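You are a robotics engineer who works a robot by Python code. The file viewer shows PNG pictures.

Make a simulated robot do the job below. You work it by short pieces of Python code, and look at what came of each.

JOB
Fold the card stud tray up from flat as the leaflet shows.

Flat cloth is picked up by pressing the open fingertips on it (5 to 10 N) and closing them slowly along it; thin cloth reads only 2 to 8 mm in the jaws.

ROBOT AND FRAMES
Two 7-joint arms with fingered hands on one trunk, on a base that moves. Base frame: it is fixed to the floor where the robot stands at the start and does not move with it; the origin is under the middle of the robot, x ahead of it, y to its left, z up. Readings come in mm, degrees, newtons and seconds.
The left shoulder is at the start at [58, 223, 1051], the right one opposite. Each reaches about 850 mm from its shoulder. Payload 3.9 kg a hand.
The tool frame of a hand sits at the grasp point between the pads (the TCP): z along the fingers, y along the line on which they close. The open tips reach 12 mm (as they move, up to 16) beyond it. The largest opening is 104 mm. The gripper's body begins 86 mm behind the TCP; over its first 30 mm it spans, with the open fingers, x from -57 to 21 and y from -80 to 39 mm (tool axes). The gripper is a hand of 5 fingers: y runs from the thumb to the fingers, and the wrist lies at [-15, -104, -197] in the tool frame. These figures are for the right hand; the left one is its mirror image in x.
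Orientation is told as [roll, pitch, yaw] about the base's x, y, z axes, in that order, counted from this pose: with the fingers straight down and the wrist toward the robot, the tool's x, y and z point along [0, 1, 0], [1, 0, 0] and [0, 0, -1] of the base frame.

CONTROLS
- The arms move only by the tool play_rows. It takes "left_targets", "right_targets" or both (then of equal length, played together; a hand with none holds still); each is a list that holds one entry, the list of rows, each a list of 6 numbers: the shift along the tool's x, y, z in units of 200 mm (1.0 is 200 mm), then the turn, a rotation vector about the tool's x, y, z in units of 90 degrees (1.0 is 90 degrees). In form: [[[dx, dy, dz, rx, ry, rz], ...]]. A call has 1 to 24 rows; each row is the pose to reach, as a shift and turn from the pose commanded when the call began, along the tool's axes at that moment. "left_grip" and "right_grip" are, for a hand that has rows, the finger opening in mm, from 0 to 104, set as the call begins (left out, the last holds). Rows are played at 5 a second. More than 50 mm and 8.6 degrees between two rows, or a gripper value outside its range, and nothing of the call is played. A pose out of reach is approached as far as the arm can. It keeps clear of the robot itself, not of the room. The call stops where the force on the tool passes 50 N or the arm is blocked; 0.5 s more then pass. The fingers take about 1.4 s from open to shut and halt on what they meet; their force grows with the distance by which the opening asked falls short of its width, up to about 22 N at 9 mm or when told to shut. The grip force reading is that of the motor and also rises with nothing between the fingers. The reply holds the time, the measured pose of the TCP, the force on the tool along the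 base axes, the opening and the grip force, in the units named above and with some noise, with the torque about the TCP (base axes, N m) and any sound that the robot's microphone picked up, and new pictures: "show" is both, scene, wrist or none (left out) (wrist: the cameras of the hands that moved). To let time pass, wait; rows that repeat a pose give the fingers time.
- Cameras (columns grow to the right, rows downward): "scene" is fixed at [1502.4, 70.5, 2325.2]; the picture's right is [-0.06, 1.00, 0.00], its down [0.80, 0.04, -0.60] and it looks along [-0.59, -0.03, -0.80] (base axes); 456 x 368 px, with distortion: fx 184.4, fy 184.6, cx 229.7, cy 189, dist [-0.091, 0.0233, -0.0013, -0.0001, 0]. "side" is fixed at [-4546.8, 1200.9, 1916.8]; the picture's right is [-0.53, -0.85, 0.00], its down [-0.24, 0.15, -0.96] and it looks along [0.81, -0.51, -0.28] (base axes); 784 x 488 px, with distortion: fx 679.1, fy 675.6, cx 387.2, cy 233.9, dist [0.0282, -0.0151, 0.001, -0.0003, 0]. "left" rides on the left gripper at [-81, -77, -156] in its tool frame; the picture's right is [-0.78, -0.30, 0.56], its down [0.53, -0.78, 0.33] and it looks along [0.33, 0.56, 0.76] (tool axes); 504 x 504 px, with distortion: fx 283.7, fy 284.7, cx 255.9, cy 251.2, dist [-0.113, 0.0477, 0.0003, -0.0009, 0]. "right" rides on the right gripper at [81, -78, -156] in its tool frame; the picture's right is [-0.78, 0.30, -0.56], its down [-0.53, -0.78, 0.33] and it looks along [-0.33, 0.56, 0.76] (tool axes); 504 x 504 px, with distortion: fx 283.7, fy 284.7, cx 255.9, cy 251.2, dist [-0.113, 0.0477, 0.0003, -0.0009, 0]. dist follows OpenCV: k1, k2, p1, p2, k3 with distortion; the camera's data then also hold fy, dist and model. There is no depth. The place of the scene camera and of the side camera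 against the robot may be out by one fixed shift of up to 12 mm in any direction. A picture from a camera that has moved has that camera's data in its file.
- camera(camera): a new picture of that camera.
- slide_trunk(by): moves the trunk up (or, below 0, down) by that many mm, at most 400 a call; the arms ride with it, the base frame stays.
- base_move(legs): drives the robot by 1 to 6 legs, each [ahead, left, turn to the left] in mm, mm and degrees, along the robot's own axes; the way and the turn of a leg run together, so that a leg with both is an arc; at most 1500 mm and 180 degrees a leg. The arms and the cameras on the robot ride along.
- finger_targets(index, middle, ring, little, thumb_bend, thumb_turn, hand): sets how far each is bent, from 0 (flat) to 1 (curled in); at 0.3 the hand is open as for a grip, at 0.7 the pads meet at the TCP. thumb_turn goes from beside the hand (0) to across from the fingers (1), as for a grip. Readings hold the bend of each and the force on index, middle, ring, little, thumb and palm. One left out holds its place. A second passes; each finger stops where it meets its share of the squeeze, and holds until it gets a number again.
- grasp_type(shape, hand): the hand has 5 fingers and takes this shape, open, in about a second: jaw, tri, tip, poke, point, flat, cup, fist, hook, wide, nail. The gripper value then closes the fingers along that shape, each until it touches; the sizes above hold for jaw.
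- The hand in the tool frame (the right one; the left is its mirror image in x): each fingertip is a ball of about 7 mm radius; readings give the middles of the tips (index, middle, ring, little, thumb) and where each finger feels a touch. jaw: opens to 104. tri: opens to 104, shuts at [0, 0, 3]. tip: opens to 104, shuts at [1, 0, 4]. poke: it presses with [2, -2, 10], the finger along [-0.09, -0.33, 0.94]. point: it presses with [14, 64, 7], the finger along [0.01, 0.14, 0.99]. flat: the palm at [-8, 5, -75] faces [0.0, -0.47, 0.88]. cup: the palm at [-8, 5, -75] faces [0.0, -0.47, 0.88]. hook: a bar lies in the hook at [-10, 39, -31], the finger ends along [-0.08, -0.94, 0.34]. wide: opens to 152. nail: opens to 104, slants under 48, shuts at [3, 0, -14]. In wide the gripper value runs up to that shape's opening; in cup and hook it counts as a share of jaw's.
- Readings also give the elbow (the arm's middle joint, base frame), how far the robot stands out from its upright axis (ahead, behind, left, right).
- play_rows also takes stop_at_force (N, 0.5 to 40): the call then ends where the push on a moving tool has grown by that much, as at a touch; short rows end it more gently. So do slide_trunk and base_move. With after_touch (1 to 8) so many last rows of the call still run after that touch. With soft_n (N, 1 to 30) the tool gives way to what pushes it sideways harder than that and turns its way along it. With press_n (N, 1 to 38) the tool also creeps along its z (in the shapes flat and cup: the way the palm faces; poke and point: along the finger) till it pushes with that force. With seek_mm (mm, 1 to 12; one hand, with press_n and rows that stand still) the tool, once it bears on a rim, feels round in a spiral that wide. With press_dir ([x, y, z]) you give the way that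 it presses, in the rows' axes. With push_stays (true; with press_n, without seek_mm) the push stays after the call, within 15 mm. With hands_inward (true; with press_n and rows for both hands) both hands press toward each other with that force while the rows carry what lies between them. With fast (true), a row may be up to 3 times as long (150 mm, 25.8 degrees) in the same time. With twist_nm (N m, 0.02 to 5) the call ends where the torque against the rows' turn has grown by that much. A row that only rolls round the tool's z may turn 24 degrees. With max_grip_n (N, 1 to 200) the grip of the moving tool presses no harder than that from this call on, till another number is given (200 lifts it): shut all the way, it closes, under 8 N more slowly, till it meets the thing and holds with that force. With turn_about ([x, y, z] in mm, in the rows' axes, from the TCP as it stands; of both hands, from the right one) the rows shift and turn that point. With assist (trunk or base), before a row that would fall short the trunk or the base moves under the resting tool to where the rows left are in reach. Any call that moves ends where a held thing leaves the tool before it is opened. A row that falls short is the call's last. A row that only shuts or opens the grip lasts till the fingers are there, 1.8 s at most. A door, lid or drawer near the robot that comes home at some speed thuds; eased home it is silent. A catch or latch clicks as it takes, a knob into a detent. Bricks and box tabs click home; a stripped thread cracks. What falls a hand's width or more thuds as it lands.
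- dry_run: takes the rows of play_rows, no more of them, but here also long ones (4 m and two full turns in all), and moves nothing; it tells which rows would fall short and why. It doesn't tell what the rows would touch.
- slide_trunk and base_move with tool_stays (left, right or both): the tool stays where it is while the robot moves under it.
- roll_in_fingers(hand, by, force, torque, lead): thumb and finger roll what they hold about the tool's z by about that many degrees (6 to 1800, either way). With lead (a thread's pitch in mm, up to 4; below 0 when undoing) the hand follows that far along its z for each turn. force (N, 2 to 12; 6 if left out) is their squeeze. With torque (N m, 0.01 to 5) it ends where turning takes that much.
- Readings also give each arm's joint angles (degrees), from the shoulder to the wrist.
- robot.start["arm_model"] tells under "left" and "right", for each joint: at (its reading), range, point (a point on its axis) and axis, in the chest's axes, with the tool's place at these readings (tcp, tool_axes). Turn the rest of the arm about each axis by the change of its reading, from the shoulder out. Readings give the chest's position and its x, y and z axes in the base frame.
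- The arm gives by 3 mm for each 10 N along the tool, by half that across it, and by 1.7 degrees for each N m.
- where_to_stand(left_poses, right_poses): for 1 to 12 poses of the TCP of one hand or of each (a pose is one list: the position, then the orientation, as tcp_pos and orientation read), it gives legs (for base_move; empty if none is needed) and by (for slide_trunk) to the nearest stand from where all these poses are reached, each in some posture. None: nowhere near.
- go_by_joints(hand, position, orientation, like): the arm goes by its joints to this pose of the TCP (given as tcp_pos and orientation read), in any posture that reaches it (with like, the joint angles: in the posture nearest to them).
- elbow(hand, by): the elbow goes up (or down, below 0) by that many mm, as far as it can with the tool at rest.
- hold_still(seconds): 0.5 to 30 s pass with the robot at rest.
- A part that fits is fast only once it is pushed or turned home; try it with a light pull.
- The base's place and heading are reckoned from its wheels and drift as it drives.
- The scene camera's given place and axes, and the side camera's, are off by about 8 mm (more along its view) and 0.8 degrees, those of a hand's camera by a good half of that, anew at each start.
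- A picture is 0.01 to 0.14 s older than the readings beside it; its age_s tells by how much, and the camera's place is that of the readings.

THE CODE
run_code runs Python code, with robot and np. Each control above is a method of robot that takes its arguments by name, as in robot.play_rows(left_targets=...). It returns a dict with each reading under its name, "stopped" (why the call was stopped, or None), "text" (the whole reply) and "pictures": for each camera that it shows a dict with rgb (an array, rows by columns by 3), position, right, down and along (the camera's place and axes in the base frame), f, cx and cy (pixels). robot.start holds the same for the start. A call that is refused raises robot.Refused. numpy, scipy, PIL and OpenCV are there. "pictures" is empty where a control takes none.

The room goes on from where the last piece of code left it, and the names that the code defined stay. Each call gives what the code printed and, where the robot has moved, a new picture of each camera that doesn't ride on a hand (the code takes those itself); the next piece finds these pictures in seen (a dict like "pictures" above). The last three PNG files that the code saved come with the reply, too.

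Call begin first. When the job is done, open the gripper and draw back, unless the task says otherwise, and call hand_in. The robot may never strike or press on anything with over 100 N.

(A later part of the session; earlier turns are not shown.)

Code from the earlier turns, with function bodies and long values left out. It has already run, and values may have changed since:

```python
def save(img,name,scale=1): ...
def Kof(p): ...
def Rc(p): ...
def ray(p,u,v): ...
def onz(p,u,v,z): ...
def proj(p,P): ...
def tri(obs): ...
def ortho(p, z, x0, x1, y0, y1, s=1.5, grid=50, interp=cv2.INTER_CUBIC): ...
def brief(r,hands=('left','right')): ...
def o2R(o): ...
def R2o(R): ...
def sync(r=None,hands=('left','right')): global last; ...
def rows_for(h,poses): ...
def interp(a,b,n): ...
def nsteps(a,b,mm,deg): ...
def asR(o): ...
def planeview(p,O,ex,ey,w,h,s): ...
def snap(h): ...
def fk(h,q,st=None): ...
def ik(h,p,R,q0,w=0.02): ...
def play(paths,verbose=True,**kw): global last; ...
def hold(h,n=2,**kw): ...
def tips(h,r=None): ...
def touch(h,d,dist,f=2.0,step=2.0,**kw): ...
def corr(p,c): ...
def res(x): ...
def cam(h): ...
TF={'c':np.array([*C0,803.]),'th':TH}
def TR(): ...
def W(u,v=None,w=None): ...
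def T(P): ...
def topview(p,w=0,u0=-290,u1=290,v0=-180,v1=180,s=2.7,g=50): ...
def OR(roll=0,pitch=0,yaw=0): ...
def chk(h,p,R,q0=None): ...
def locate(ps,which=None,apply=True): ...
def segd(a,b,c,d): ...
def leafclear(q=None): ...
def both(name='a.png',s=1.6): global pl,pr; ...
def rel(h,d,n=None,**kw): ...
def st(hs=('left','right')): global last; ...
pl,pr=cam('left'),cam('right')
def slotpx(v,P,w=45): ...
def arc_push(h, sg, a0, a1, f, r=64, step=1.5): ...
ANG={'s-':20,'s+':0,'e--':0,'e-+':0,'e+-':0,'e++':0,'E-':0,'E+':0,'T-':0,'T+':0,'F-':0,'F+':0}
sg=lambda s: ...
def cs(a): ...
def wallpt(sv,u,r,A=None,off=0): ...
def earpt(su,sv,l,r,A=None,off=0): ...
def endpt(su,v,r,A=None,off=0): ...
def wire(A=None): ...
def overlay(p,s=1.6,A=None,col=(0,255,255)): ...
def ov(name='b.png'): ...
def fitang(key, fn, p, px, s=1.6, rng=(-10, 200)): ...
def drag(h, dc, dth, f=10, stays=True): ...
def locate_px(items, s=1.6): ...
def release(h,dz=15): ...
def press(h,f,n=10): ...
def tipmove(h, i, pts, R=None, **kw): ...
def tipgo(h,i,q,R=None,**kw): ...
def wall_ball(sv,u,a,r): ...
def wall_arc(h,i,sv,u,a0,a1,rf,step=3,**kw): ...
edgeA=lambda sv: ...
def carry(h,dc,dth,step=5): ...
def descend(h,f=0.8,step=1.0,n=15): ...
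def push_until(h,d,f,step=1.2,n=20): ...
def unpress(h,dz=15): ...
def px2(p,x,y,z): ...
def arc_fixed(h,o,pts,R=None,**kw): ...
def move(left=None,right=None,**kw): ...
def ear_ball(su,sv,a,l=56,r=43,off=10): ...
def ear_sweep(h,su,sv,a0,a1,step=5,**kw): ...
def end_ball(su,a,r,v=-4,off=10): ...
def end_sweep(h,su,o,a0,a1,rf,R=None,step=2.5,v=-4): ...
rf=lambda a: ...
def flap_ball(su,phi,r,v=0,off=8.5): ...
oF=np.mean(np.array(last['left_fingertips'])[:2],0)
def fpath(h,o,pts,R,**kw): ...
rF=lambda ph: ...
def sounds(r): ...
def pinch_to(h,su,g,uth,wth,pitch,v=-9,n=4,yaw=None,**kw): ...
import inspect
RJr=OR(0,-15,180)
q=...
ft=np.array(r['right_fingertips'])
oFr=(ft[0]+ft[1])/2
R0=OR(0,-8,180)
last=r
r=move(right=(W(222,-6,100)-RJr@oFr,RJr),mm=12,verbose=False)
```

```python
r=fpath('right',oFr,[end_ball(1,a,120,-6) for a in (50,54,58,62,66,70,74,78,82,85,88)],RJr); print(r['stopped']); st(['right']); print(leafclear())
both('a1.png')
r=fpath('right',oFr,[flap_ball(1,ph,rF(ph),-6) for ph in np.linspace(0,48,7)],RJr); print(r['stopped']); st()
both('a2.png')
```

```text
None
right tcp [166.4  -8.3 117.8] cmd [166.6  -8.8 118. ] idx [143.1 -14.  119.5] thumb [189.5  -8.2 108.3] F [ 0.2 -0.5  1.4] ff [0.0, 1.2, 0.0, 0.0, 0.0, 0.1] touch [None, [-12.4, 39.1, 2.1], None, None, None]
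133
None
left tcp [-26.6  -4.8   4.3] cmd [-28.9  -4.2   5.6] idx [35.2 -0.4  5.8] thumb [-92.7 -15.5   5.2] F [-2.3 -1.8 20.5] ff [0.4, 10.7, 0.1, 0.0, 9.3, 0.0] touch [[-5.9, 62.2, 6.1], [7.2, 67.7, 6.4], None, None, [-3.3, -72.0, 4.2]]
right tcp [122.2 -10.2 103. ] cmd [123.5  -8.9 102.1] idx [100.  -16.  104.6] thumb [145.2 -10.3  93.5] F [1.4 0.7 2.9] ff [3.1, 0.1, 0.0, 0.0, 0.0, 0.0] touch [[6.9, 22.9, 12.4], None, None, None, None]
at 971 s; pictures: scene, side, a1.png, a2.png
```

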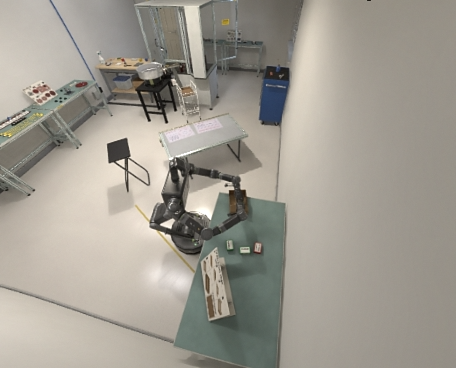

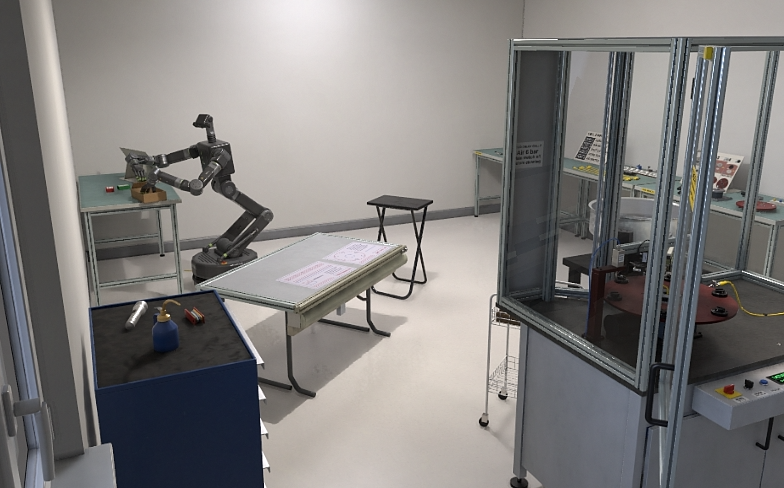

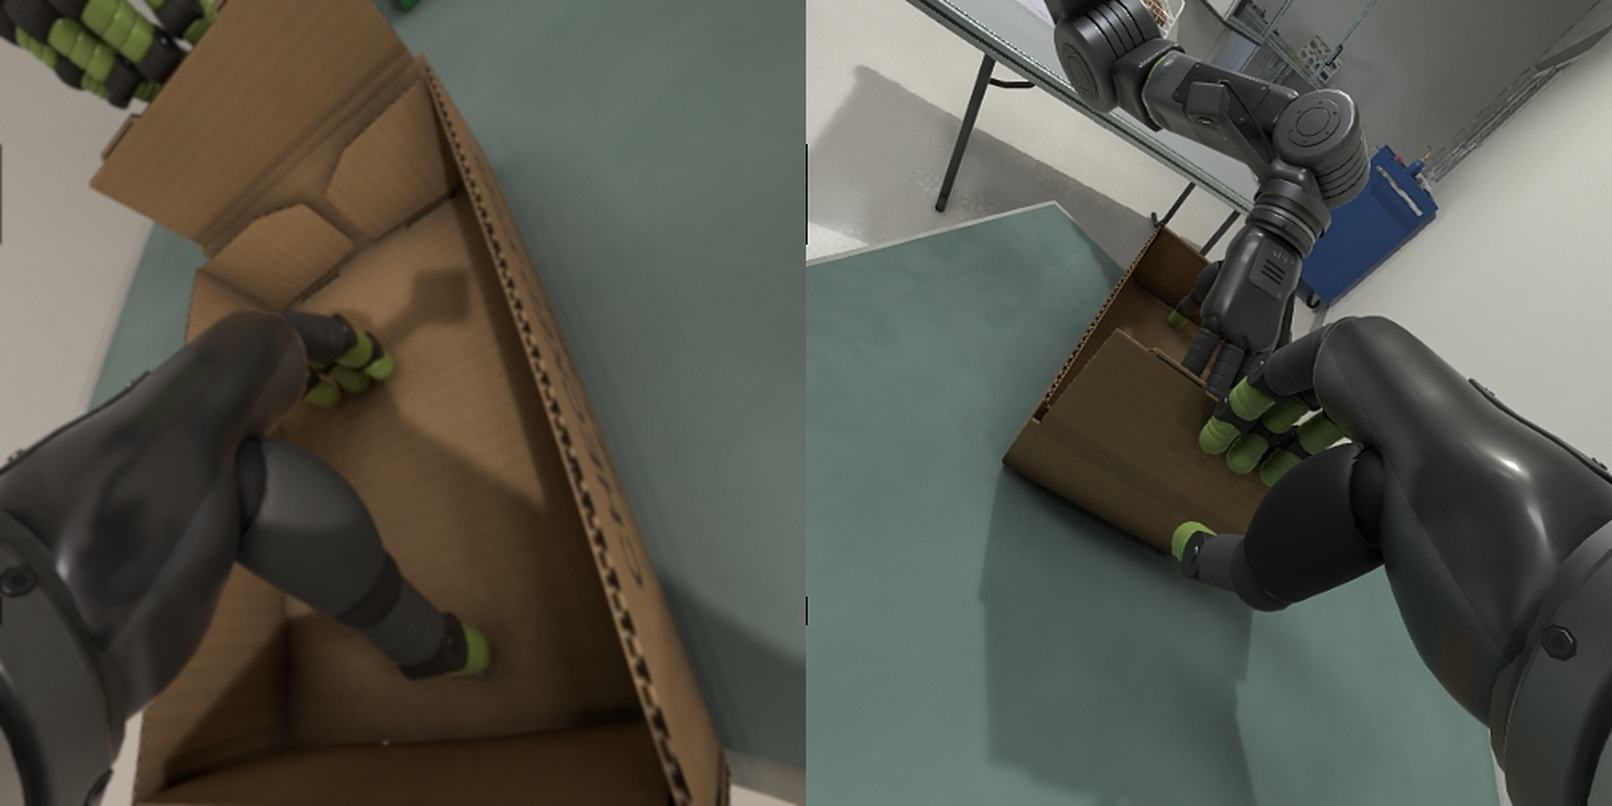

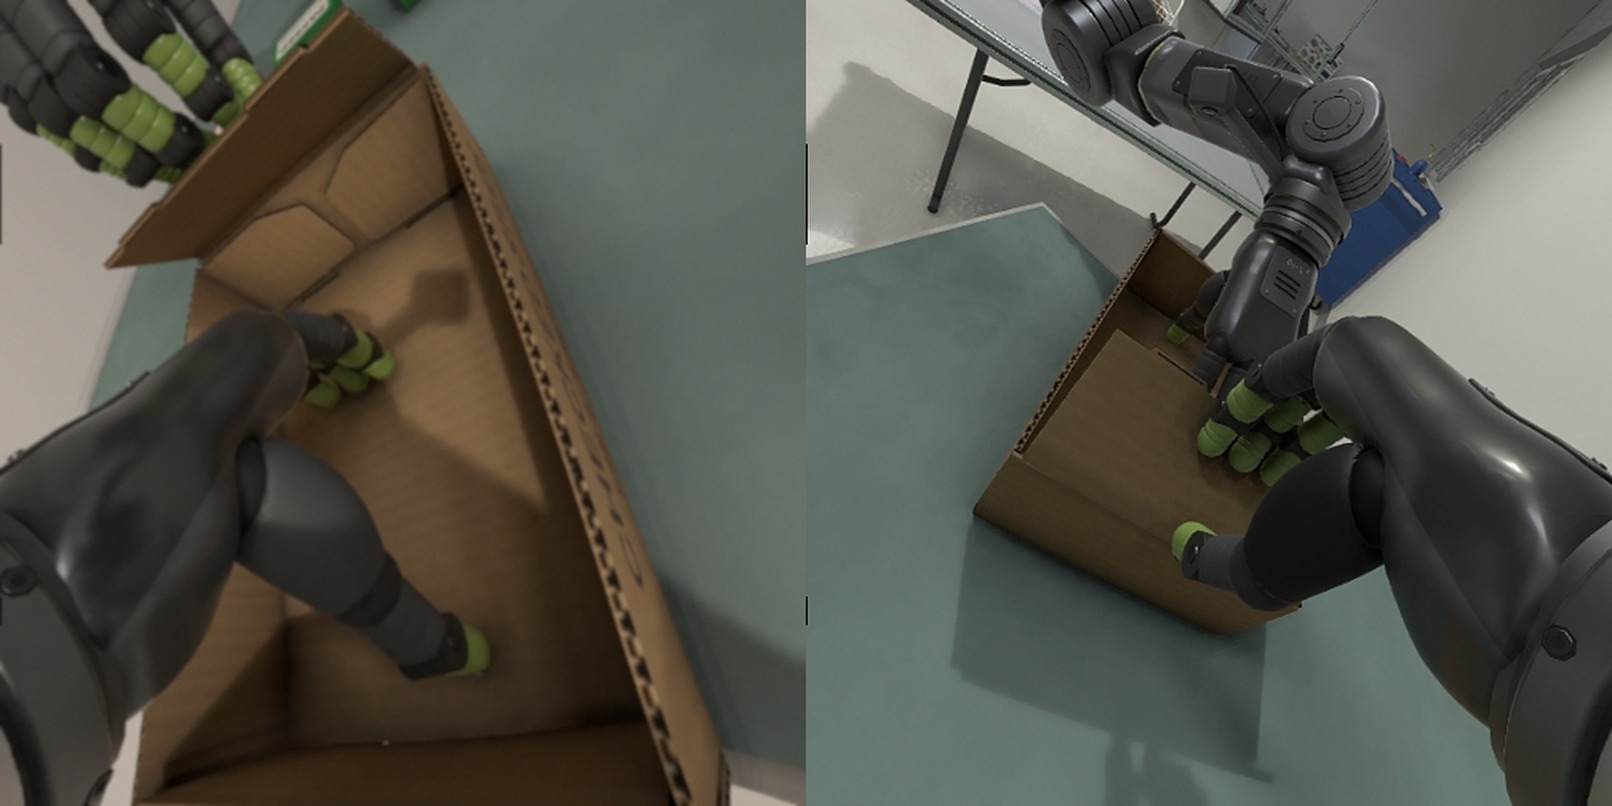

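```python
r=fpath('right',oFr,[flap_ball(1,ph,rF(ph),-6) for ph in np.linspace(54,88,6)],RJr); print(r['stopped']); st(['right'])
for k in range(2):
    r=rel('right',[0,0,-6],n=2,verbose=False); r=st(['right'])
    if np.linalg.norm(r['right_mean force'])>14: break
both('a2.png')
```

```text
None
right tcp [110.8 -10.2  77.1] cmd [114.9  -8.8  75.1] idx [ 88.6 -16.3  78.9] thumb [133.8 -10.2  67.6] F [-0.3  0.5  2.9] ff [0.0, 3.0, 0.0, 0.0, 0.3, 0.1] touch [None, [-8.3, 20.6, 11.8], None, None, None]
right tcp [114.6 -10.   71. ] cmd [114.9  -8.8  69.1] idx [ 92.4 -16.   72.8] thumb [137.6 -10.   61.5] F [2.4 0.2 4.2] ff [0.1, 2.8, 0.0, 0.0, 2.5, 0.0] touch [None, [-8.0, 22.1, 12.7], None, None, [0.0, -17.8, 4.4]]
right tcp [113.  -10.1  64. ] cmd [114.9  -8.8  63.1] idx [ 89.4 -16.5  66.8] thumb [136.4 -10.7  54.7] F [2.  0.1 3.6] ff [0.1, 2.6, 0.0, 0.0, 1.7, 0.0] touch [None, [-8.5, 21.7, 11.7], None, None, [0.0, -18.6, 4.7]]
at 976 s; pictures: scene, side, a2.png
```

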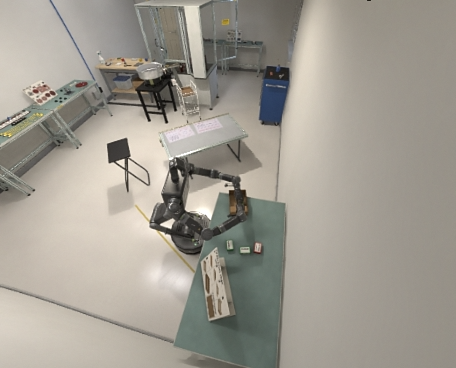

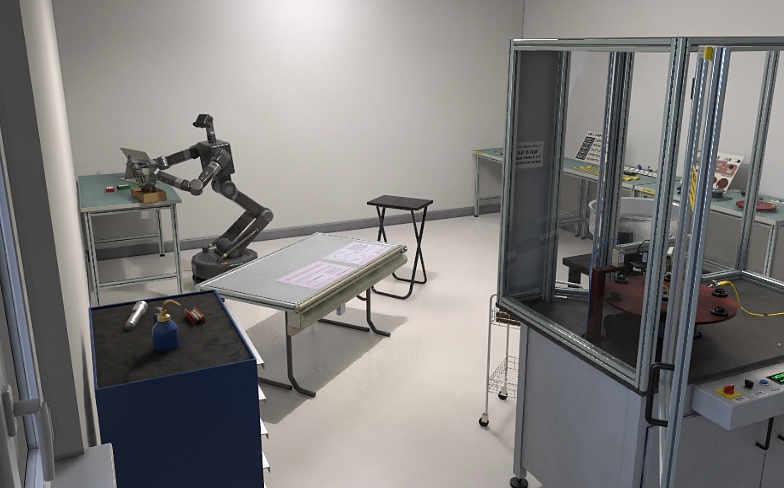

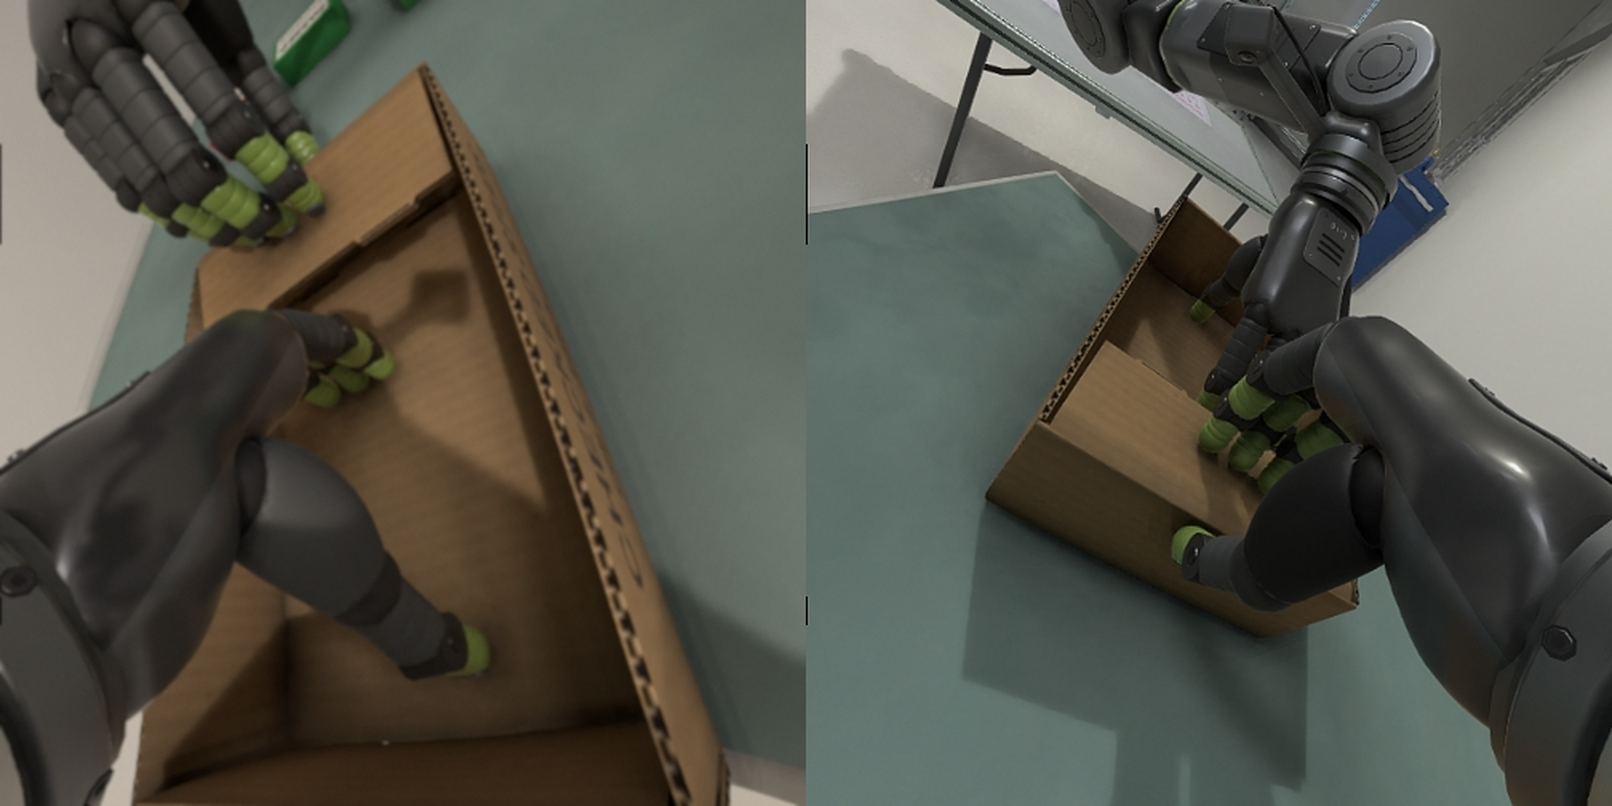

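```python
for k in range(3):
    r=rel('right',[0,0,-6],n=2,verbose=False); r=st(['right'])
    if np.linalg.norm(r['right_mean force'])>14: break
for a in [(29,137,32,-8),(27,137,26,-3),(26,137,19,0)]:
    r=pinch_to('right',1,*a)
    if np.linalg.norm(r['right_mean force'])>14: break
both('a2.png')
```

```text
right tcp [114.1  -8.4  58.1] cmd [114.9  -8.8  57.1] idx [ 90.5 -14.7  60.9] thumb [137.1  -8.7  49.4] F [1.6 0.1 3.7] ff [0.1, 2.4, 0.0, 0.0, 1.4, 0.0] touch [None, [-10.2, 22.4, 10.9], None, None, [0.2, -17.4, 5.0]]
right tcp [112.8 -10.1  52.6] cmd [114.9  -8.8  51.1] idx [ 89.2 -16.5  55.4] thumb [136.6 -10.2  43.5] F [1.3 0.  3. ] ff [0.1, 2.0, 0.1, 0.0, 1.7, 0.0] touch [None, [-11.0, 22.2, 13.2], None, None, [-1.9, -19.1, 5.1]]
right tcp [113.1  -8.8  46.1] cmd [114.9  -8.8  45.1] idx [ 89.5 -15.2  48.9] thumb [136.9  -8.7  36.9] F [1.5 0.2 4.1] ff [0.4, 0.6, 2.4, 0.0, 1.9, 0.1] touch [[5.7, 18.6, 8.0], [-11.2, 20.0, 10.7], [-30.8, 16.9, 7.5], None, [-0.8, -19.0, 5.5]]
right tcp [113.2  -9.5  40.5] cmd [115.3  -9.   38.1] idx [ 90.8 -15.9  39.9] thumb [136.2  -9.2  34. ] F [ 2.2 -0.2  5.5] ff [1.6, 0.7, 0.8, 0.0, 2.1, 0.0] touch [[6.2, 16.9, 6.8], [-11.0, 17.1, 6.7], [-28.5, 13.6, 3.5], None, [0.2, -17.2, 4.2]]
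right tcp [113.5  -8.8  33.3] cmd [115.9  -9.   30.1] idx [ 93.6 -15.   29.9] thumb [136.3  -8.9  28.7] F [ 0.9 -0.5  3.5] ff [0.9, 0.1, 2.1, 0.1, 3.0, 0.1] touch [[5.5, 14.8, 6.7], None, [-26.5, 11.9, 3.2], None, [-0.5, -15.9, 4.6]]
right tcp [113.7  -9.8  21.7] cmd [116.2  -9.   22. ] idx [ 94.  -16.1  17.2] thumb [136.9  -9.5  18.6] F [0.4 0.4 2.5] ff [0.7, 0.2, 1.6, 0.0, 2.1, 0.0] touch [[5.5, 14.2, 6.7], None, [-27.0, 11.3, 2.9], None, [-0.2, -16.8, 3.7]]
at 986 s; pictures: scene, side, a2.png
```

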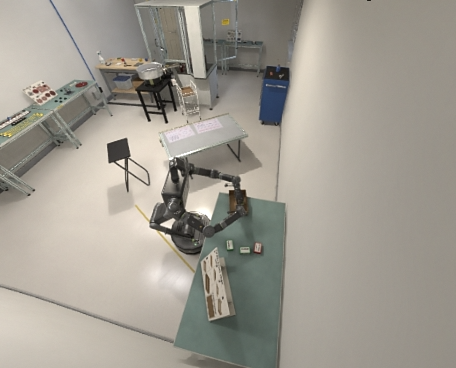

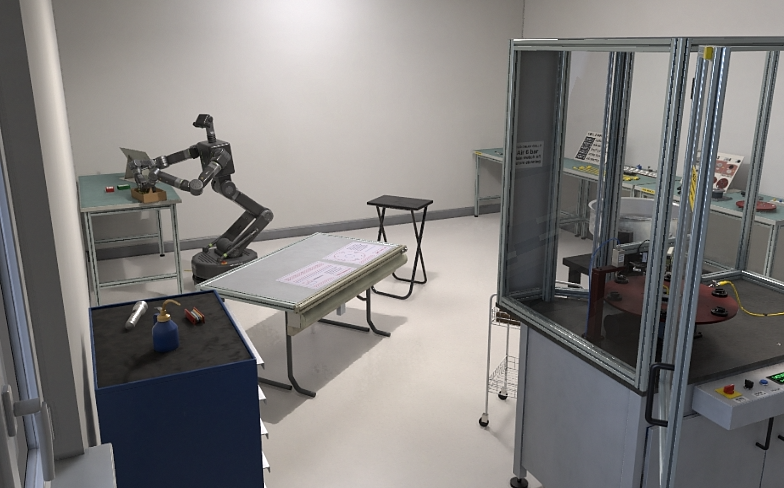

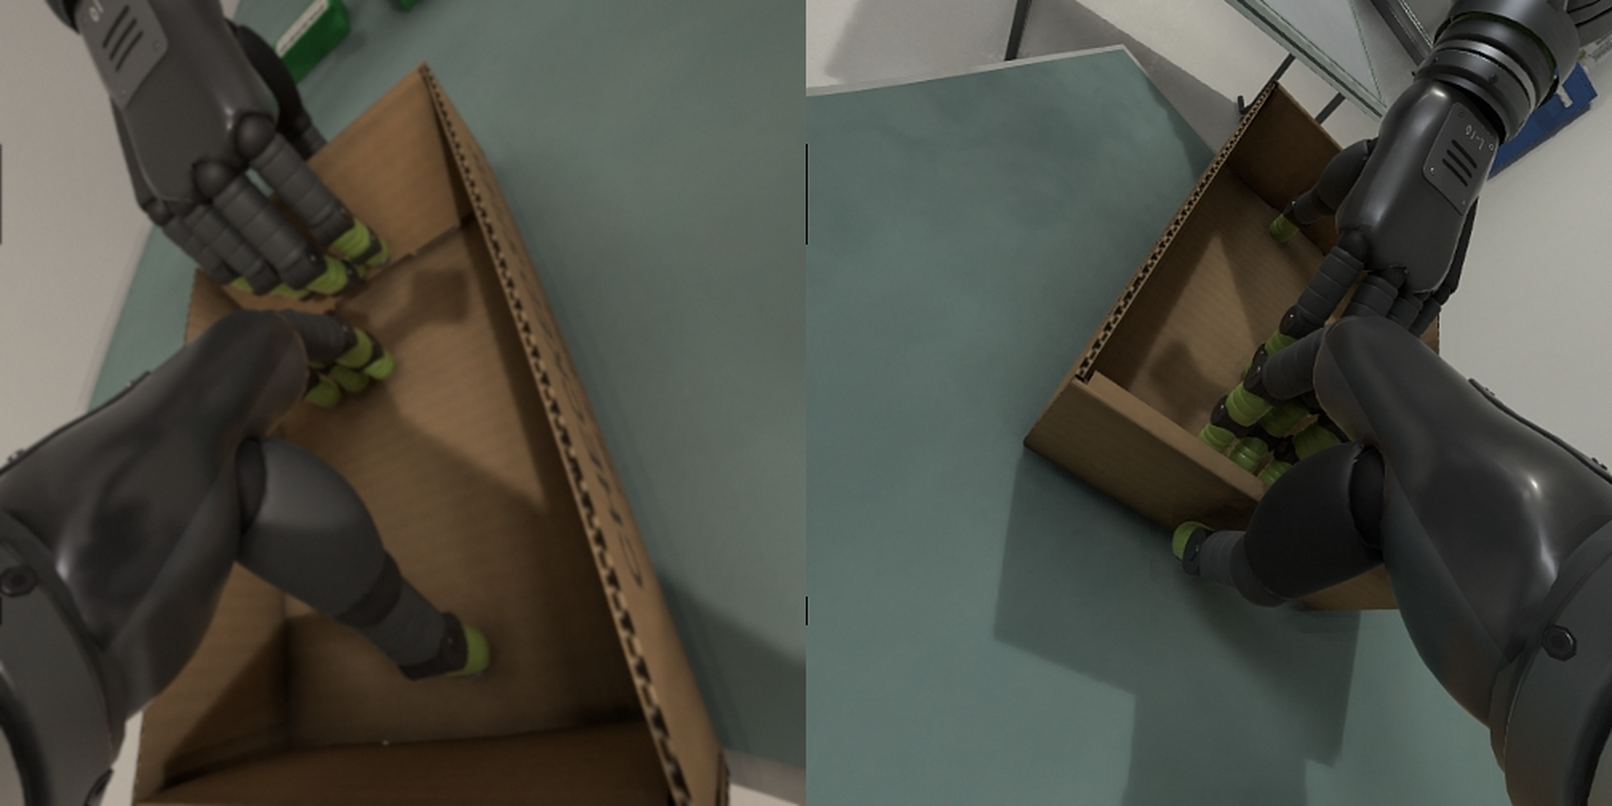

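```python
r=pinch_to('right',1,16,137,17,0); print(r['right_opening'])
r=pinch_to('right',1,8,136,18,0); print(r['right_opening'])
r=pinch_to('right',1,0,135,18,0); print(r['right_opening'])
r=hold('right',5); sounds(r); r=st(['right']); print(r['right_opening'])
both('a2.png')
```

```text
right tcp [118.4  -9.1  20.3] cmd [121.2  -9.   20. ] idx [100.4 -14.9  16.1] thumb [135.4  -9.2  18.6] F [-2.  -0.   1.2] ff [6.8, 3.2, 3.7, 0.0, 11.2, 0.0] touch [[6.0, 13.5, 5.5], [-10.6, 12.7, 4.9], [-27.3, 12.3, 2.5], None, [-0.2, -12.0, 2.2]]
22.0
right tcp [121.2  -9.5  21.9] cmd [124.2  -9.   21. ] idx [103.8 -14.7  19.5] thumb [135.9  -9.1  20.4] F [-4.2 -1.1  0.7] ff [10.1, 6.0, 4.1, 0.0, 16.2, 0.0] touch [[4.8, 12.6, 5.7], [-11.0, 11.6, 5.4], [-28.2, 11.3, 1.1], None, [-0.1, -9.5, 2.3]]
19.3
right tcp [123.5  -9.2  21.9] cmd [127.2  -9.   21. ] idx [107.  -14.5  18.7] thumb [136.8  -8.9  20.2] F [-6.3 -1.1  1. ] ff [10.0, 6.4, 4.1, 0.1, 14.4, 0.0] touch [[5.4, 12.0, 3.7], [-11.0, 12.3, 4.2], [-27.4, 10.7, 1.0], None, [0.1, -7.5, 2.2]]
18.5
right tcp [125.1 -10.   20.7] cmd [127.2  -9.   21. ] idx [109.6 -15.4  18. ] thumb [137.   -9.3  18.9] F [-5.5 -1.6  1.1] ff [9.5, 5.9, 3.6, 0.0, 13.8, 0.0] touch [[4.6, 10.3, 3.3], [-11.6, 11.6, 3.7], [-27.1, 10.2, 0.4], None, [-0.1, -8.1, 1.9]]
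17.9
at 993 s; pictures: scene, side, a2.png
```

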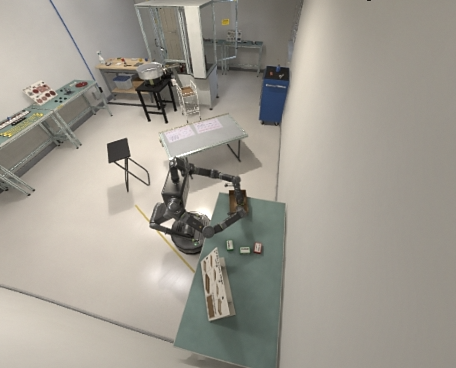

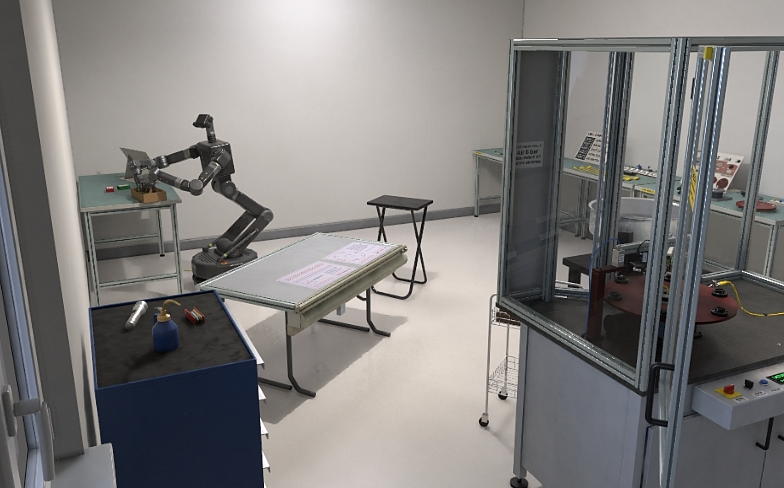

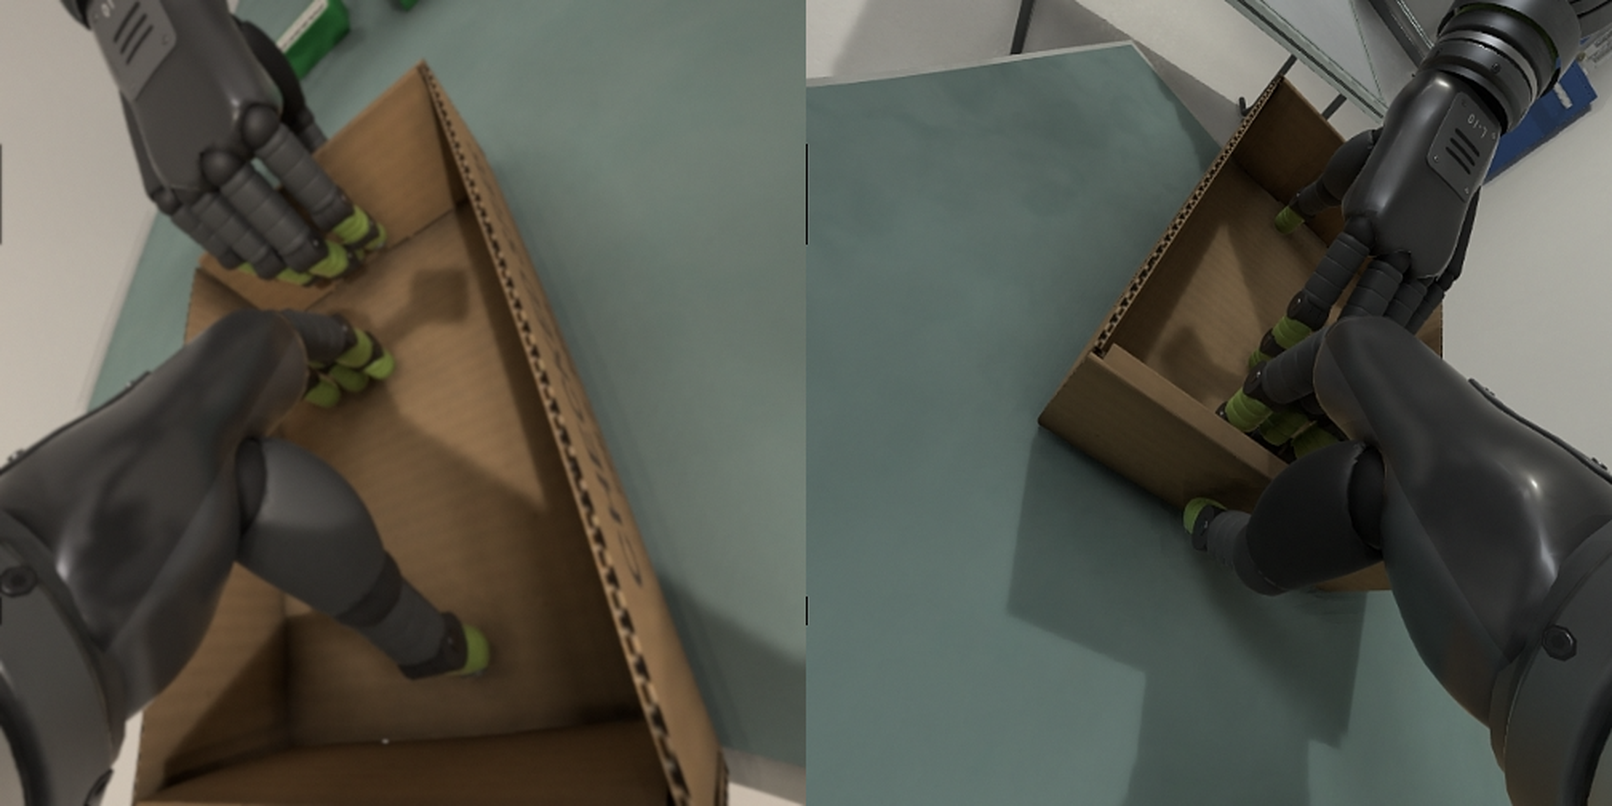

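```python
for k in range(3):
    r=rel('right',[2,0,0],n=2,verbose=False); sounds(r)
    r=st(['right']); print(r['right_opening'])
    if abs((np.array(r['right_mean force'])@TR())[0])>14 or r['right_opening']<13: break
r=hold('right',5); sounds(r); r=st(); print(r['right_opening'])
both('a2.png')
```

```text
right tcp [124.4 -10.1  20.5] cmd [129.2  -9.   21. ] idx [110.6 -15.8  18.3] thumb [135.4 -10.5  19.4] F [-6.4 -0.2  0.1] ff [10.3, 5.6, 3.1, 0.1, 13.2, 0.1] touch [[5.7, 8.8, 3.0], [-10.6, 8.9, 2.7], [-27.6, 7.0, 0.1], None, [-0.3, -6.3, 0.8]]
16.2
right tcp [128.1  -8.9  20.2] cmd [131.2  -9.   21. ] idx [116.3 -15.3  16.9] thumb [135.6  -8.9  19.3] F [-5.5 -1.1 -0.6] ff [9.2, 4.8, 2.5, 0.2, 11.6, 0.0] touch [[5.5, 7.2, 2.7], [-10.8, 8.2, 1.9], [-26.6, 6.6, -1.4], None, [0.2, -2.3, 0.7]]
15.3
right tcp [128.4  -9.3  19.3] cmd [133.2  -9.   21. ] idx [117.7 -14.5  16.3] thumb [135.8  -9.3  18.5] F [-7.8 -1.1  0. ] ff [10.4, 6.2, 2.5, 1.4, 12.7, 0.0] touch [[5.3, 6.9, 3.1], [-10.1, 7.3, 3.6], [-27.4, 5.5, -0.7], [-42.8, 5.8, -12.0], [-1.4, -2.8, 1.1]]
11.0
left tcp [-26.9  -4.7   4.3] cmd [-28.9  -4.2   5.6] idx [35.4 -0.6  5.1] thumb [-91.4 -15.6   5.2] F [ 0.2 -1.7 20.7] ff [0.7, 9.7, 0.1, 0.0, 10.5, 0.0] touch [[-5.9, 63.0, 5.3], [7.1, 69.4, 6.1], None, None, [-2.2, -72.3, 4.3]]
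right tcp [128.4  -9.3  19.3] cmd [133.2  -9.   21. ] idx [117.7 -14.5  16.3] thumb [135.8  -9.3  18.5] F [-7.3 -0.2 -0.3] ff [10.4, 6.2, 2.4, 1.3, 12.8, 0.0] touch [[5.1, 7.5, 2.9], [-9.2, 6.8, 2.9], [-28.4, 6.2, -0.6], [-43.8, 6.7, -11.3], [-2.0, -3.2, 0.4]]
11.0
at 998 s; pictures: scene, side, a2.png
```

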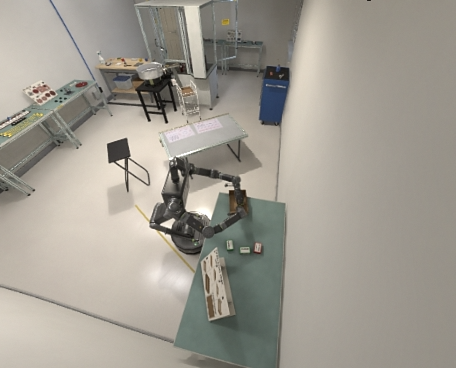

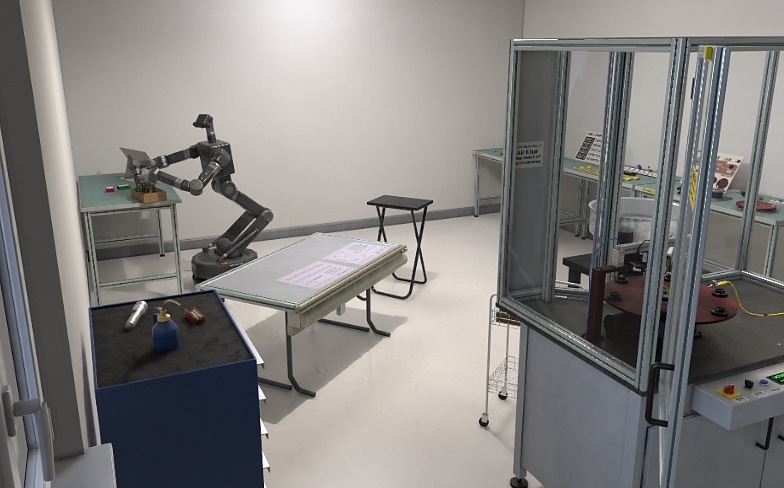

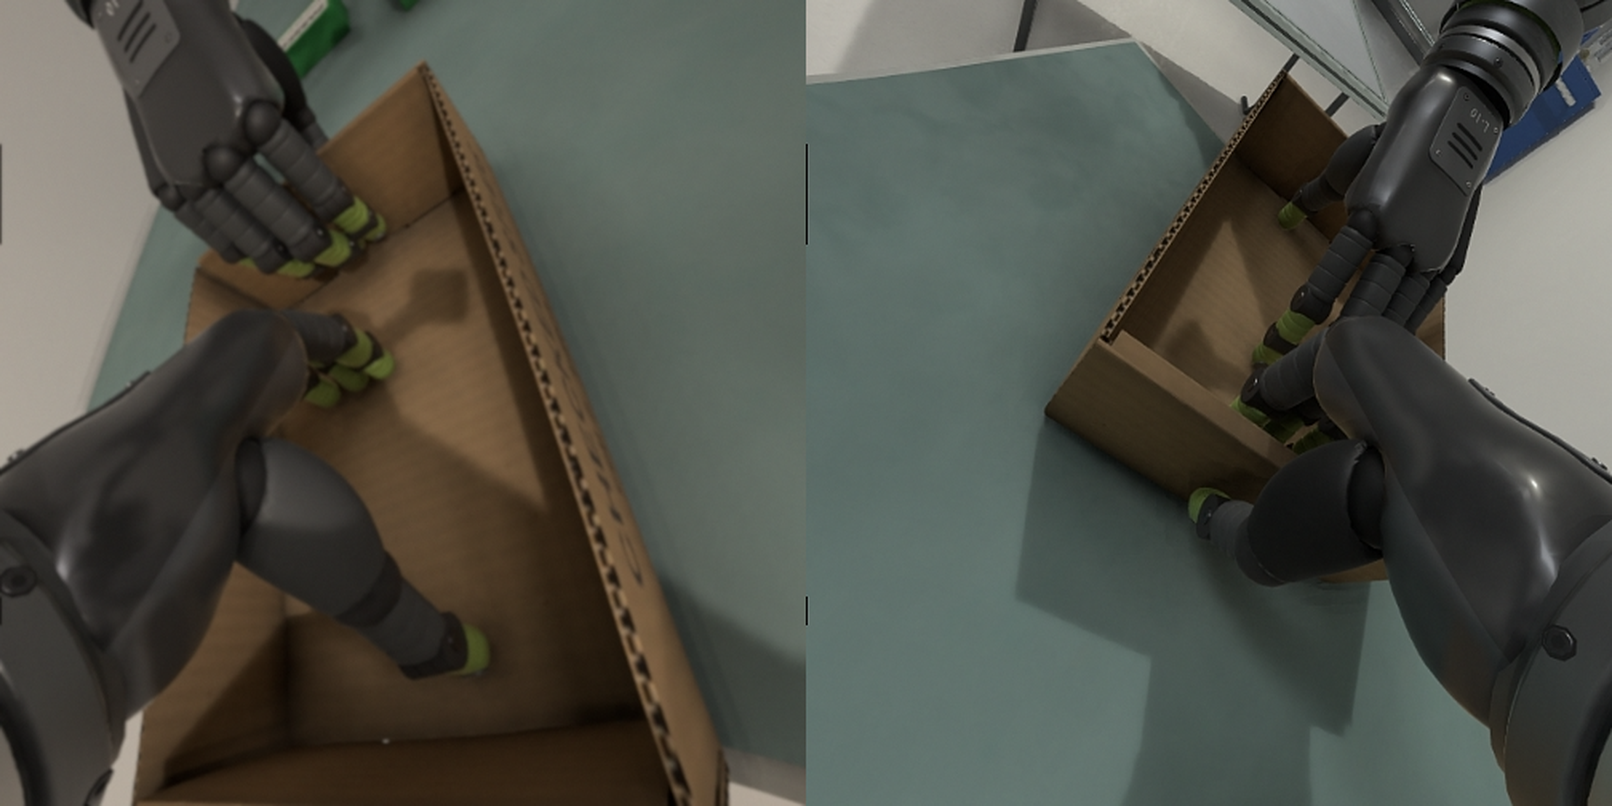

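```python
r=rel('right',[-3,0,-2],n=3,verbose=False); sounds(r); st(['right'])
r=hold('right',4,right_grip=40); sounds(r); st(['right'])
r=rel('right',[0,0,70],verbose=False); sounds(r); st(['right'])
both('a1.png')
save(pl['rgb'][20:230,100:330],'a2.png',4)
```

```text
right tcp [126.6  -8.6  18.6] cmd [130.2  -9.   19. ] idx [116.7 -15.9  15.5] thumb [135.3  -8.1  15.9] F [-4.6  0.4  1.9] ff [10.8, 5.3, 2.6, 1.6, 15.8, 0.1] touch [[6.6, 6.6, 2.8], [-10.1, 5.0, 3.3], [-27.1, 4.9, -1.3], [-42.1, 4.7, -13.1], [-0.1, -3.1, 2.2]]
   >> heard: click, click
right tcp [127.6  -8.5  18.4] cmd [130.2  -9.   19. ] idx [100.7 -14.6  14.8] thumb [155.6  -8.6  14.6] F [ 0.1  0.4 -0.4] ff [0.0, 0.1, 0.1, 0.1, 0.0, 0.0] touch None
right tcp [129.1  -8.9  87.7] cmd [130.2  -9.   89. ] idx [102.2 -15.1  84.1] thumb [157.1  -9.1  83.9] F [-0.1 -0.1 -0.1] ff [0.1, 0.0, 0.1, 0.0, 0.0, 0.1] touch None
at 1006 s; pictures: scene, side, a1.png, a2.png
```

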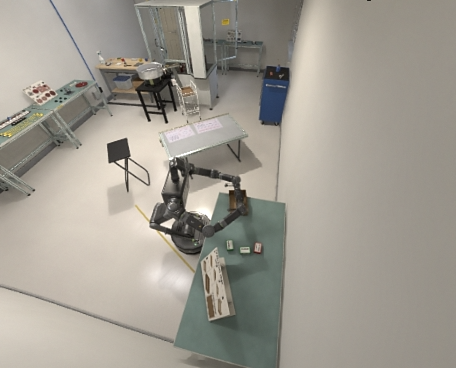

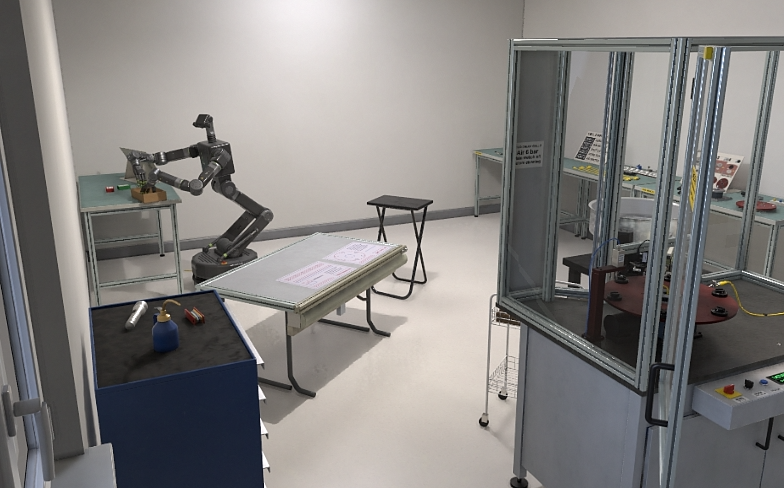

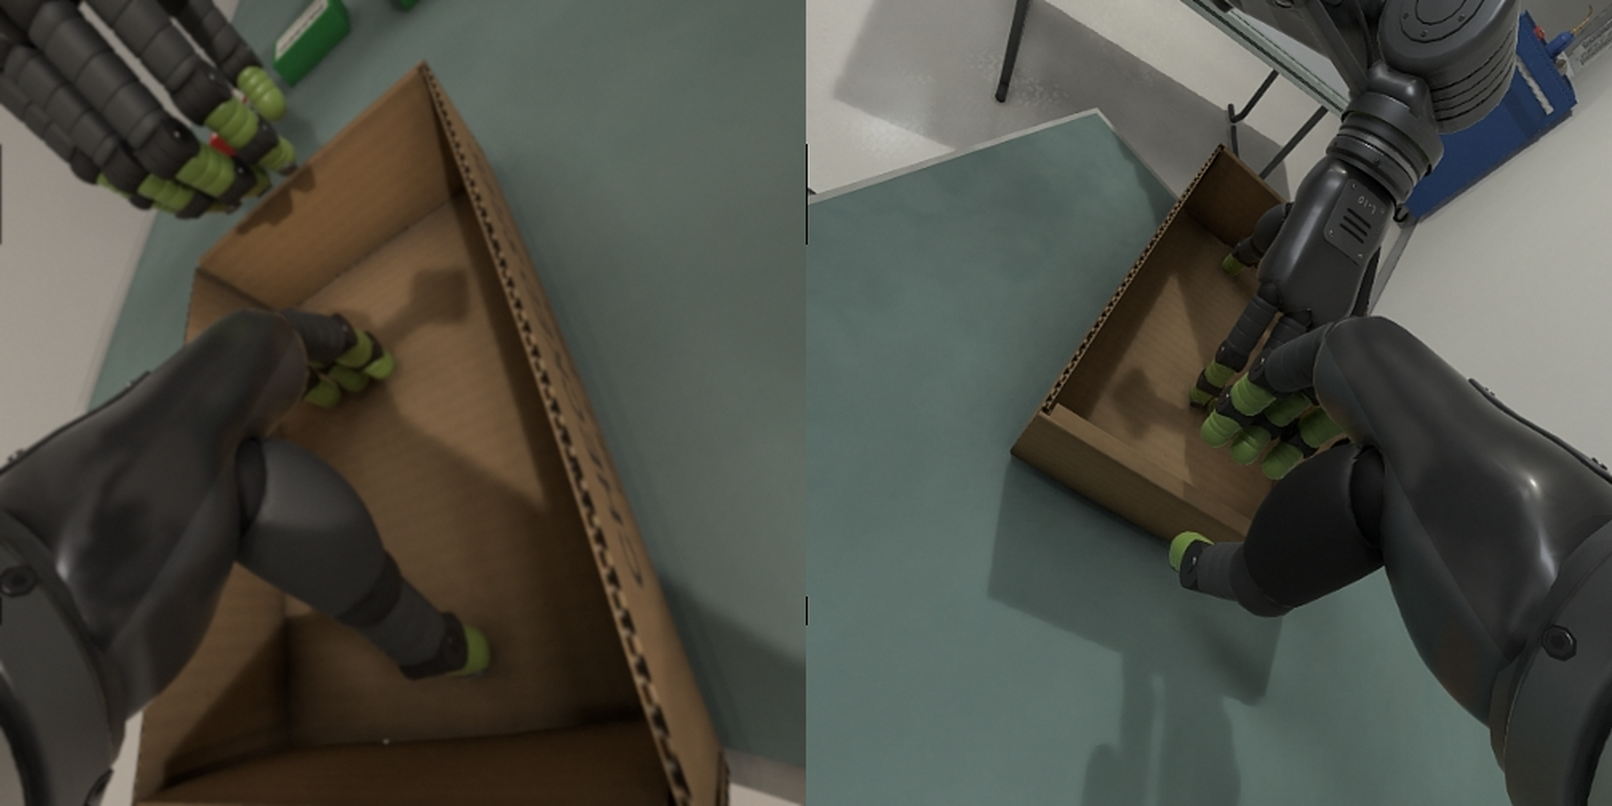

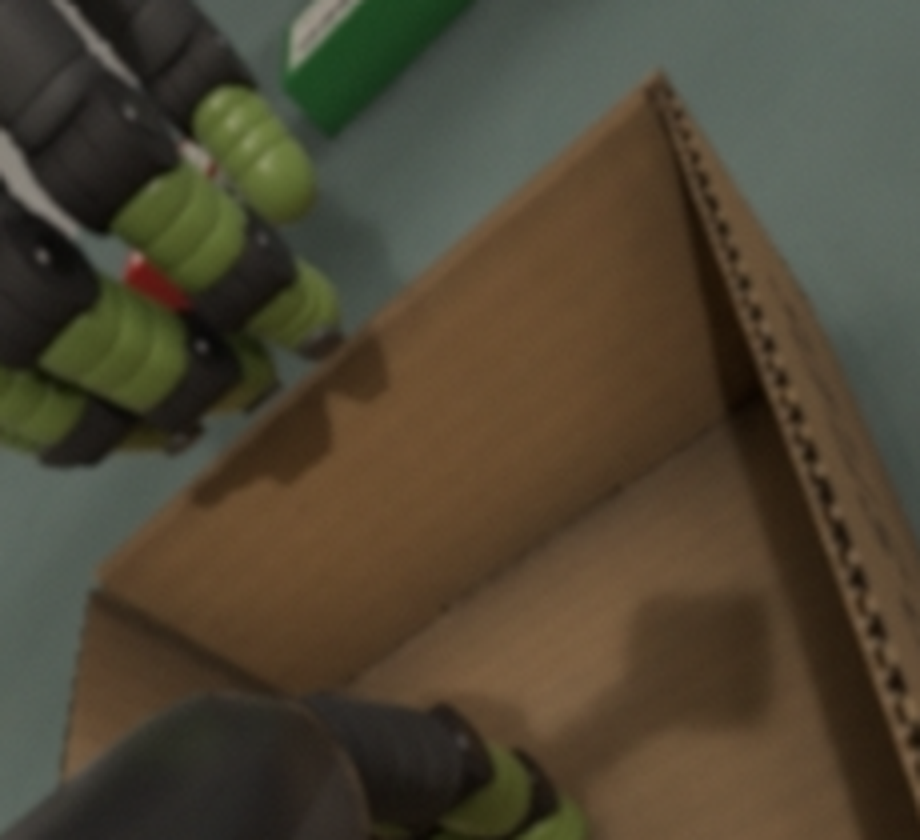

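```python
r=rel('right',[40,0,70],verbose=False); print(leafclear())
unpress('left',30)
r=rel('left',[5,0,110],verbose=False); sounds(r)
st()
ANG.update({'E+':90,'T+':90,'F+':90})
both('a1.png'); ov('b.png')
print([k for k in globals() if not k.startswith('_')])
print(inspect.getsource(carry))
sp=robot.start['pictures']; print(list(sp))
if 'scene' in sp: save(sp['scene']['rgb'][170:340,170:310],'a2.png',5)
```

```text
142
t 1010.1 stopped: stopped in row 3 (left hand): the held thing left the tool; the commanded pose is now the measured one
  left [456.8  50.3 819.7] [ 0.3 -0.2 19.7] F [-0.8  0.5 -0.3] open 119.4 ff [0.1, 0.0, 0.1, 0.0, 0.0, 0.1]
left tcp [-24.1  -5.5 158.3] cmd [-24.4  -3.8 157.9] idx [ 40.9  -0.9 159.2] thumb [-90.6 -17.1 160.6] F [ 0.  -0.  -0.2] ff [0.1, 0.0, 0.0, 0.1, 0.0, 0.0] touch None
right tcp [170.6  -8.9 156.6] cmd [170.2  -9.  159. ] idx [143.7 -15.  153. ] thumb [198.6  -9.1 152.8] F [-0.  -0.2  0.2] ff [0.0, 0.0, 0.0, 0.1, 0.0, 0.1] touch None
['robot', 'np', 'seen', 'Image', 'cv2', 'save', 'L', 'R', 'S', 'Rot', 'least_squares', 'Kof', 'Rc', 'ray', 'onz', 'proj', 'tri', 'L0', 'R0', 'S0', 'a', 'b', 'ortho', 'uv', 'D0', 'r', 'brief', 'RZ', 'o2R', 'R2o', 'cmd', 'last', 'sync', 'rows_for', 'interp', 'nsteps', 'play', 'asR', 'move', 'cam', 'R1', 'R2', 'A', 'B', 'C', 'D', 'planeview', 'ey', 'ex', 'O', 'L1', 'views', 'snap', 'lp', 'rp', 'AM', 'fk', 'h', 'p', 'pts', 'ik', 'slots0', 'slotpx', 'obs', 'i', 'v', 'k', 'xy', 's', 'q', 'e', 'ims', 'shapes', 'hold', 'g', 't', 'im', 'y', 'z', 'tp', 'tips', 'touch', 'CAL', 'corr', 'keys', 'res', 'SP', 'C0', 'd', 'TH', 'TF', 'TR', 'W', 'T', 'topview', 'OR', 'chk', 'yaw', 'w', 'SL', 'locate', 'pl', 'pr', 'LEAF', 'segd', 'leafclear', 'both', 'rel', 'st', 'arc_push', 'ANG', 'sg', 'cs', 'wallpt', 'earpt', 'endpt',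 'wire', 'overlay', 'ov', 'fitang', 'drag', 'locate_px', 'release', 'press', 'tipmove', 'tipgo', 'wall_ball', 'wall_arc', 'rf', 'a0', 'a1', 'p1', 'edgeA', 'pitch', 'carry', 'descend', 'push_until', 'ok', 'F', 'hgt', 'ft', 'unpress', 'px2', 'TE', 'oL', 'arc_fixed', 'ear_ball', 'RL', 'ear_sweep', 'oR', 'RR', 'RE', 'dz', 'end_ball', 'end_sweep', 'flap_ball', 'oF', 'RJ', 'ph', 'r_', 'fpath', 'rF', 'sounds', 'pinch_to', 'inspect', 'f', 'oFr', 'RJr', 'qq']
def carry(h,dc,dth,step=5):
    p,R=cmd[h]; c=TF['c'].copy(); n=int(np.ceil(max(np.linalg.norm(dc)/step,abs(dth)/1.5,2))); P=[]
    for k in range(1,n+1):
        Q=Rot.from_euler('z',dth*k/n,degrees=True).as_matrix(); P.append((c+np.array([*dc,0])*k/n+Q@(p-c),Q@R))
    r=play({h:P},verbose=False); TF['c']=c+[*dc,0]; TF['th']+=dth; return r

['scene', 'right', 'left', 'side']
at 1015 s; pictures: scene, side, a1.png, b.png, a2.png
```

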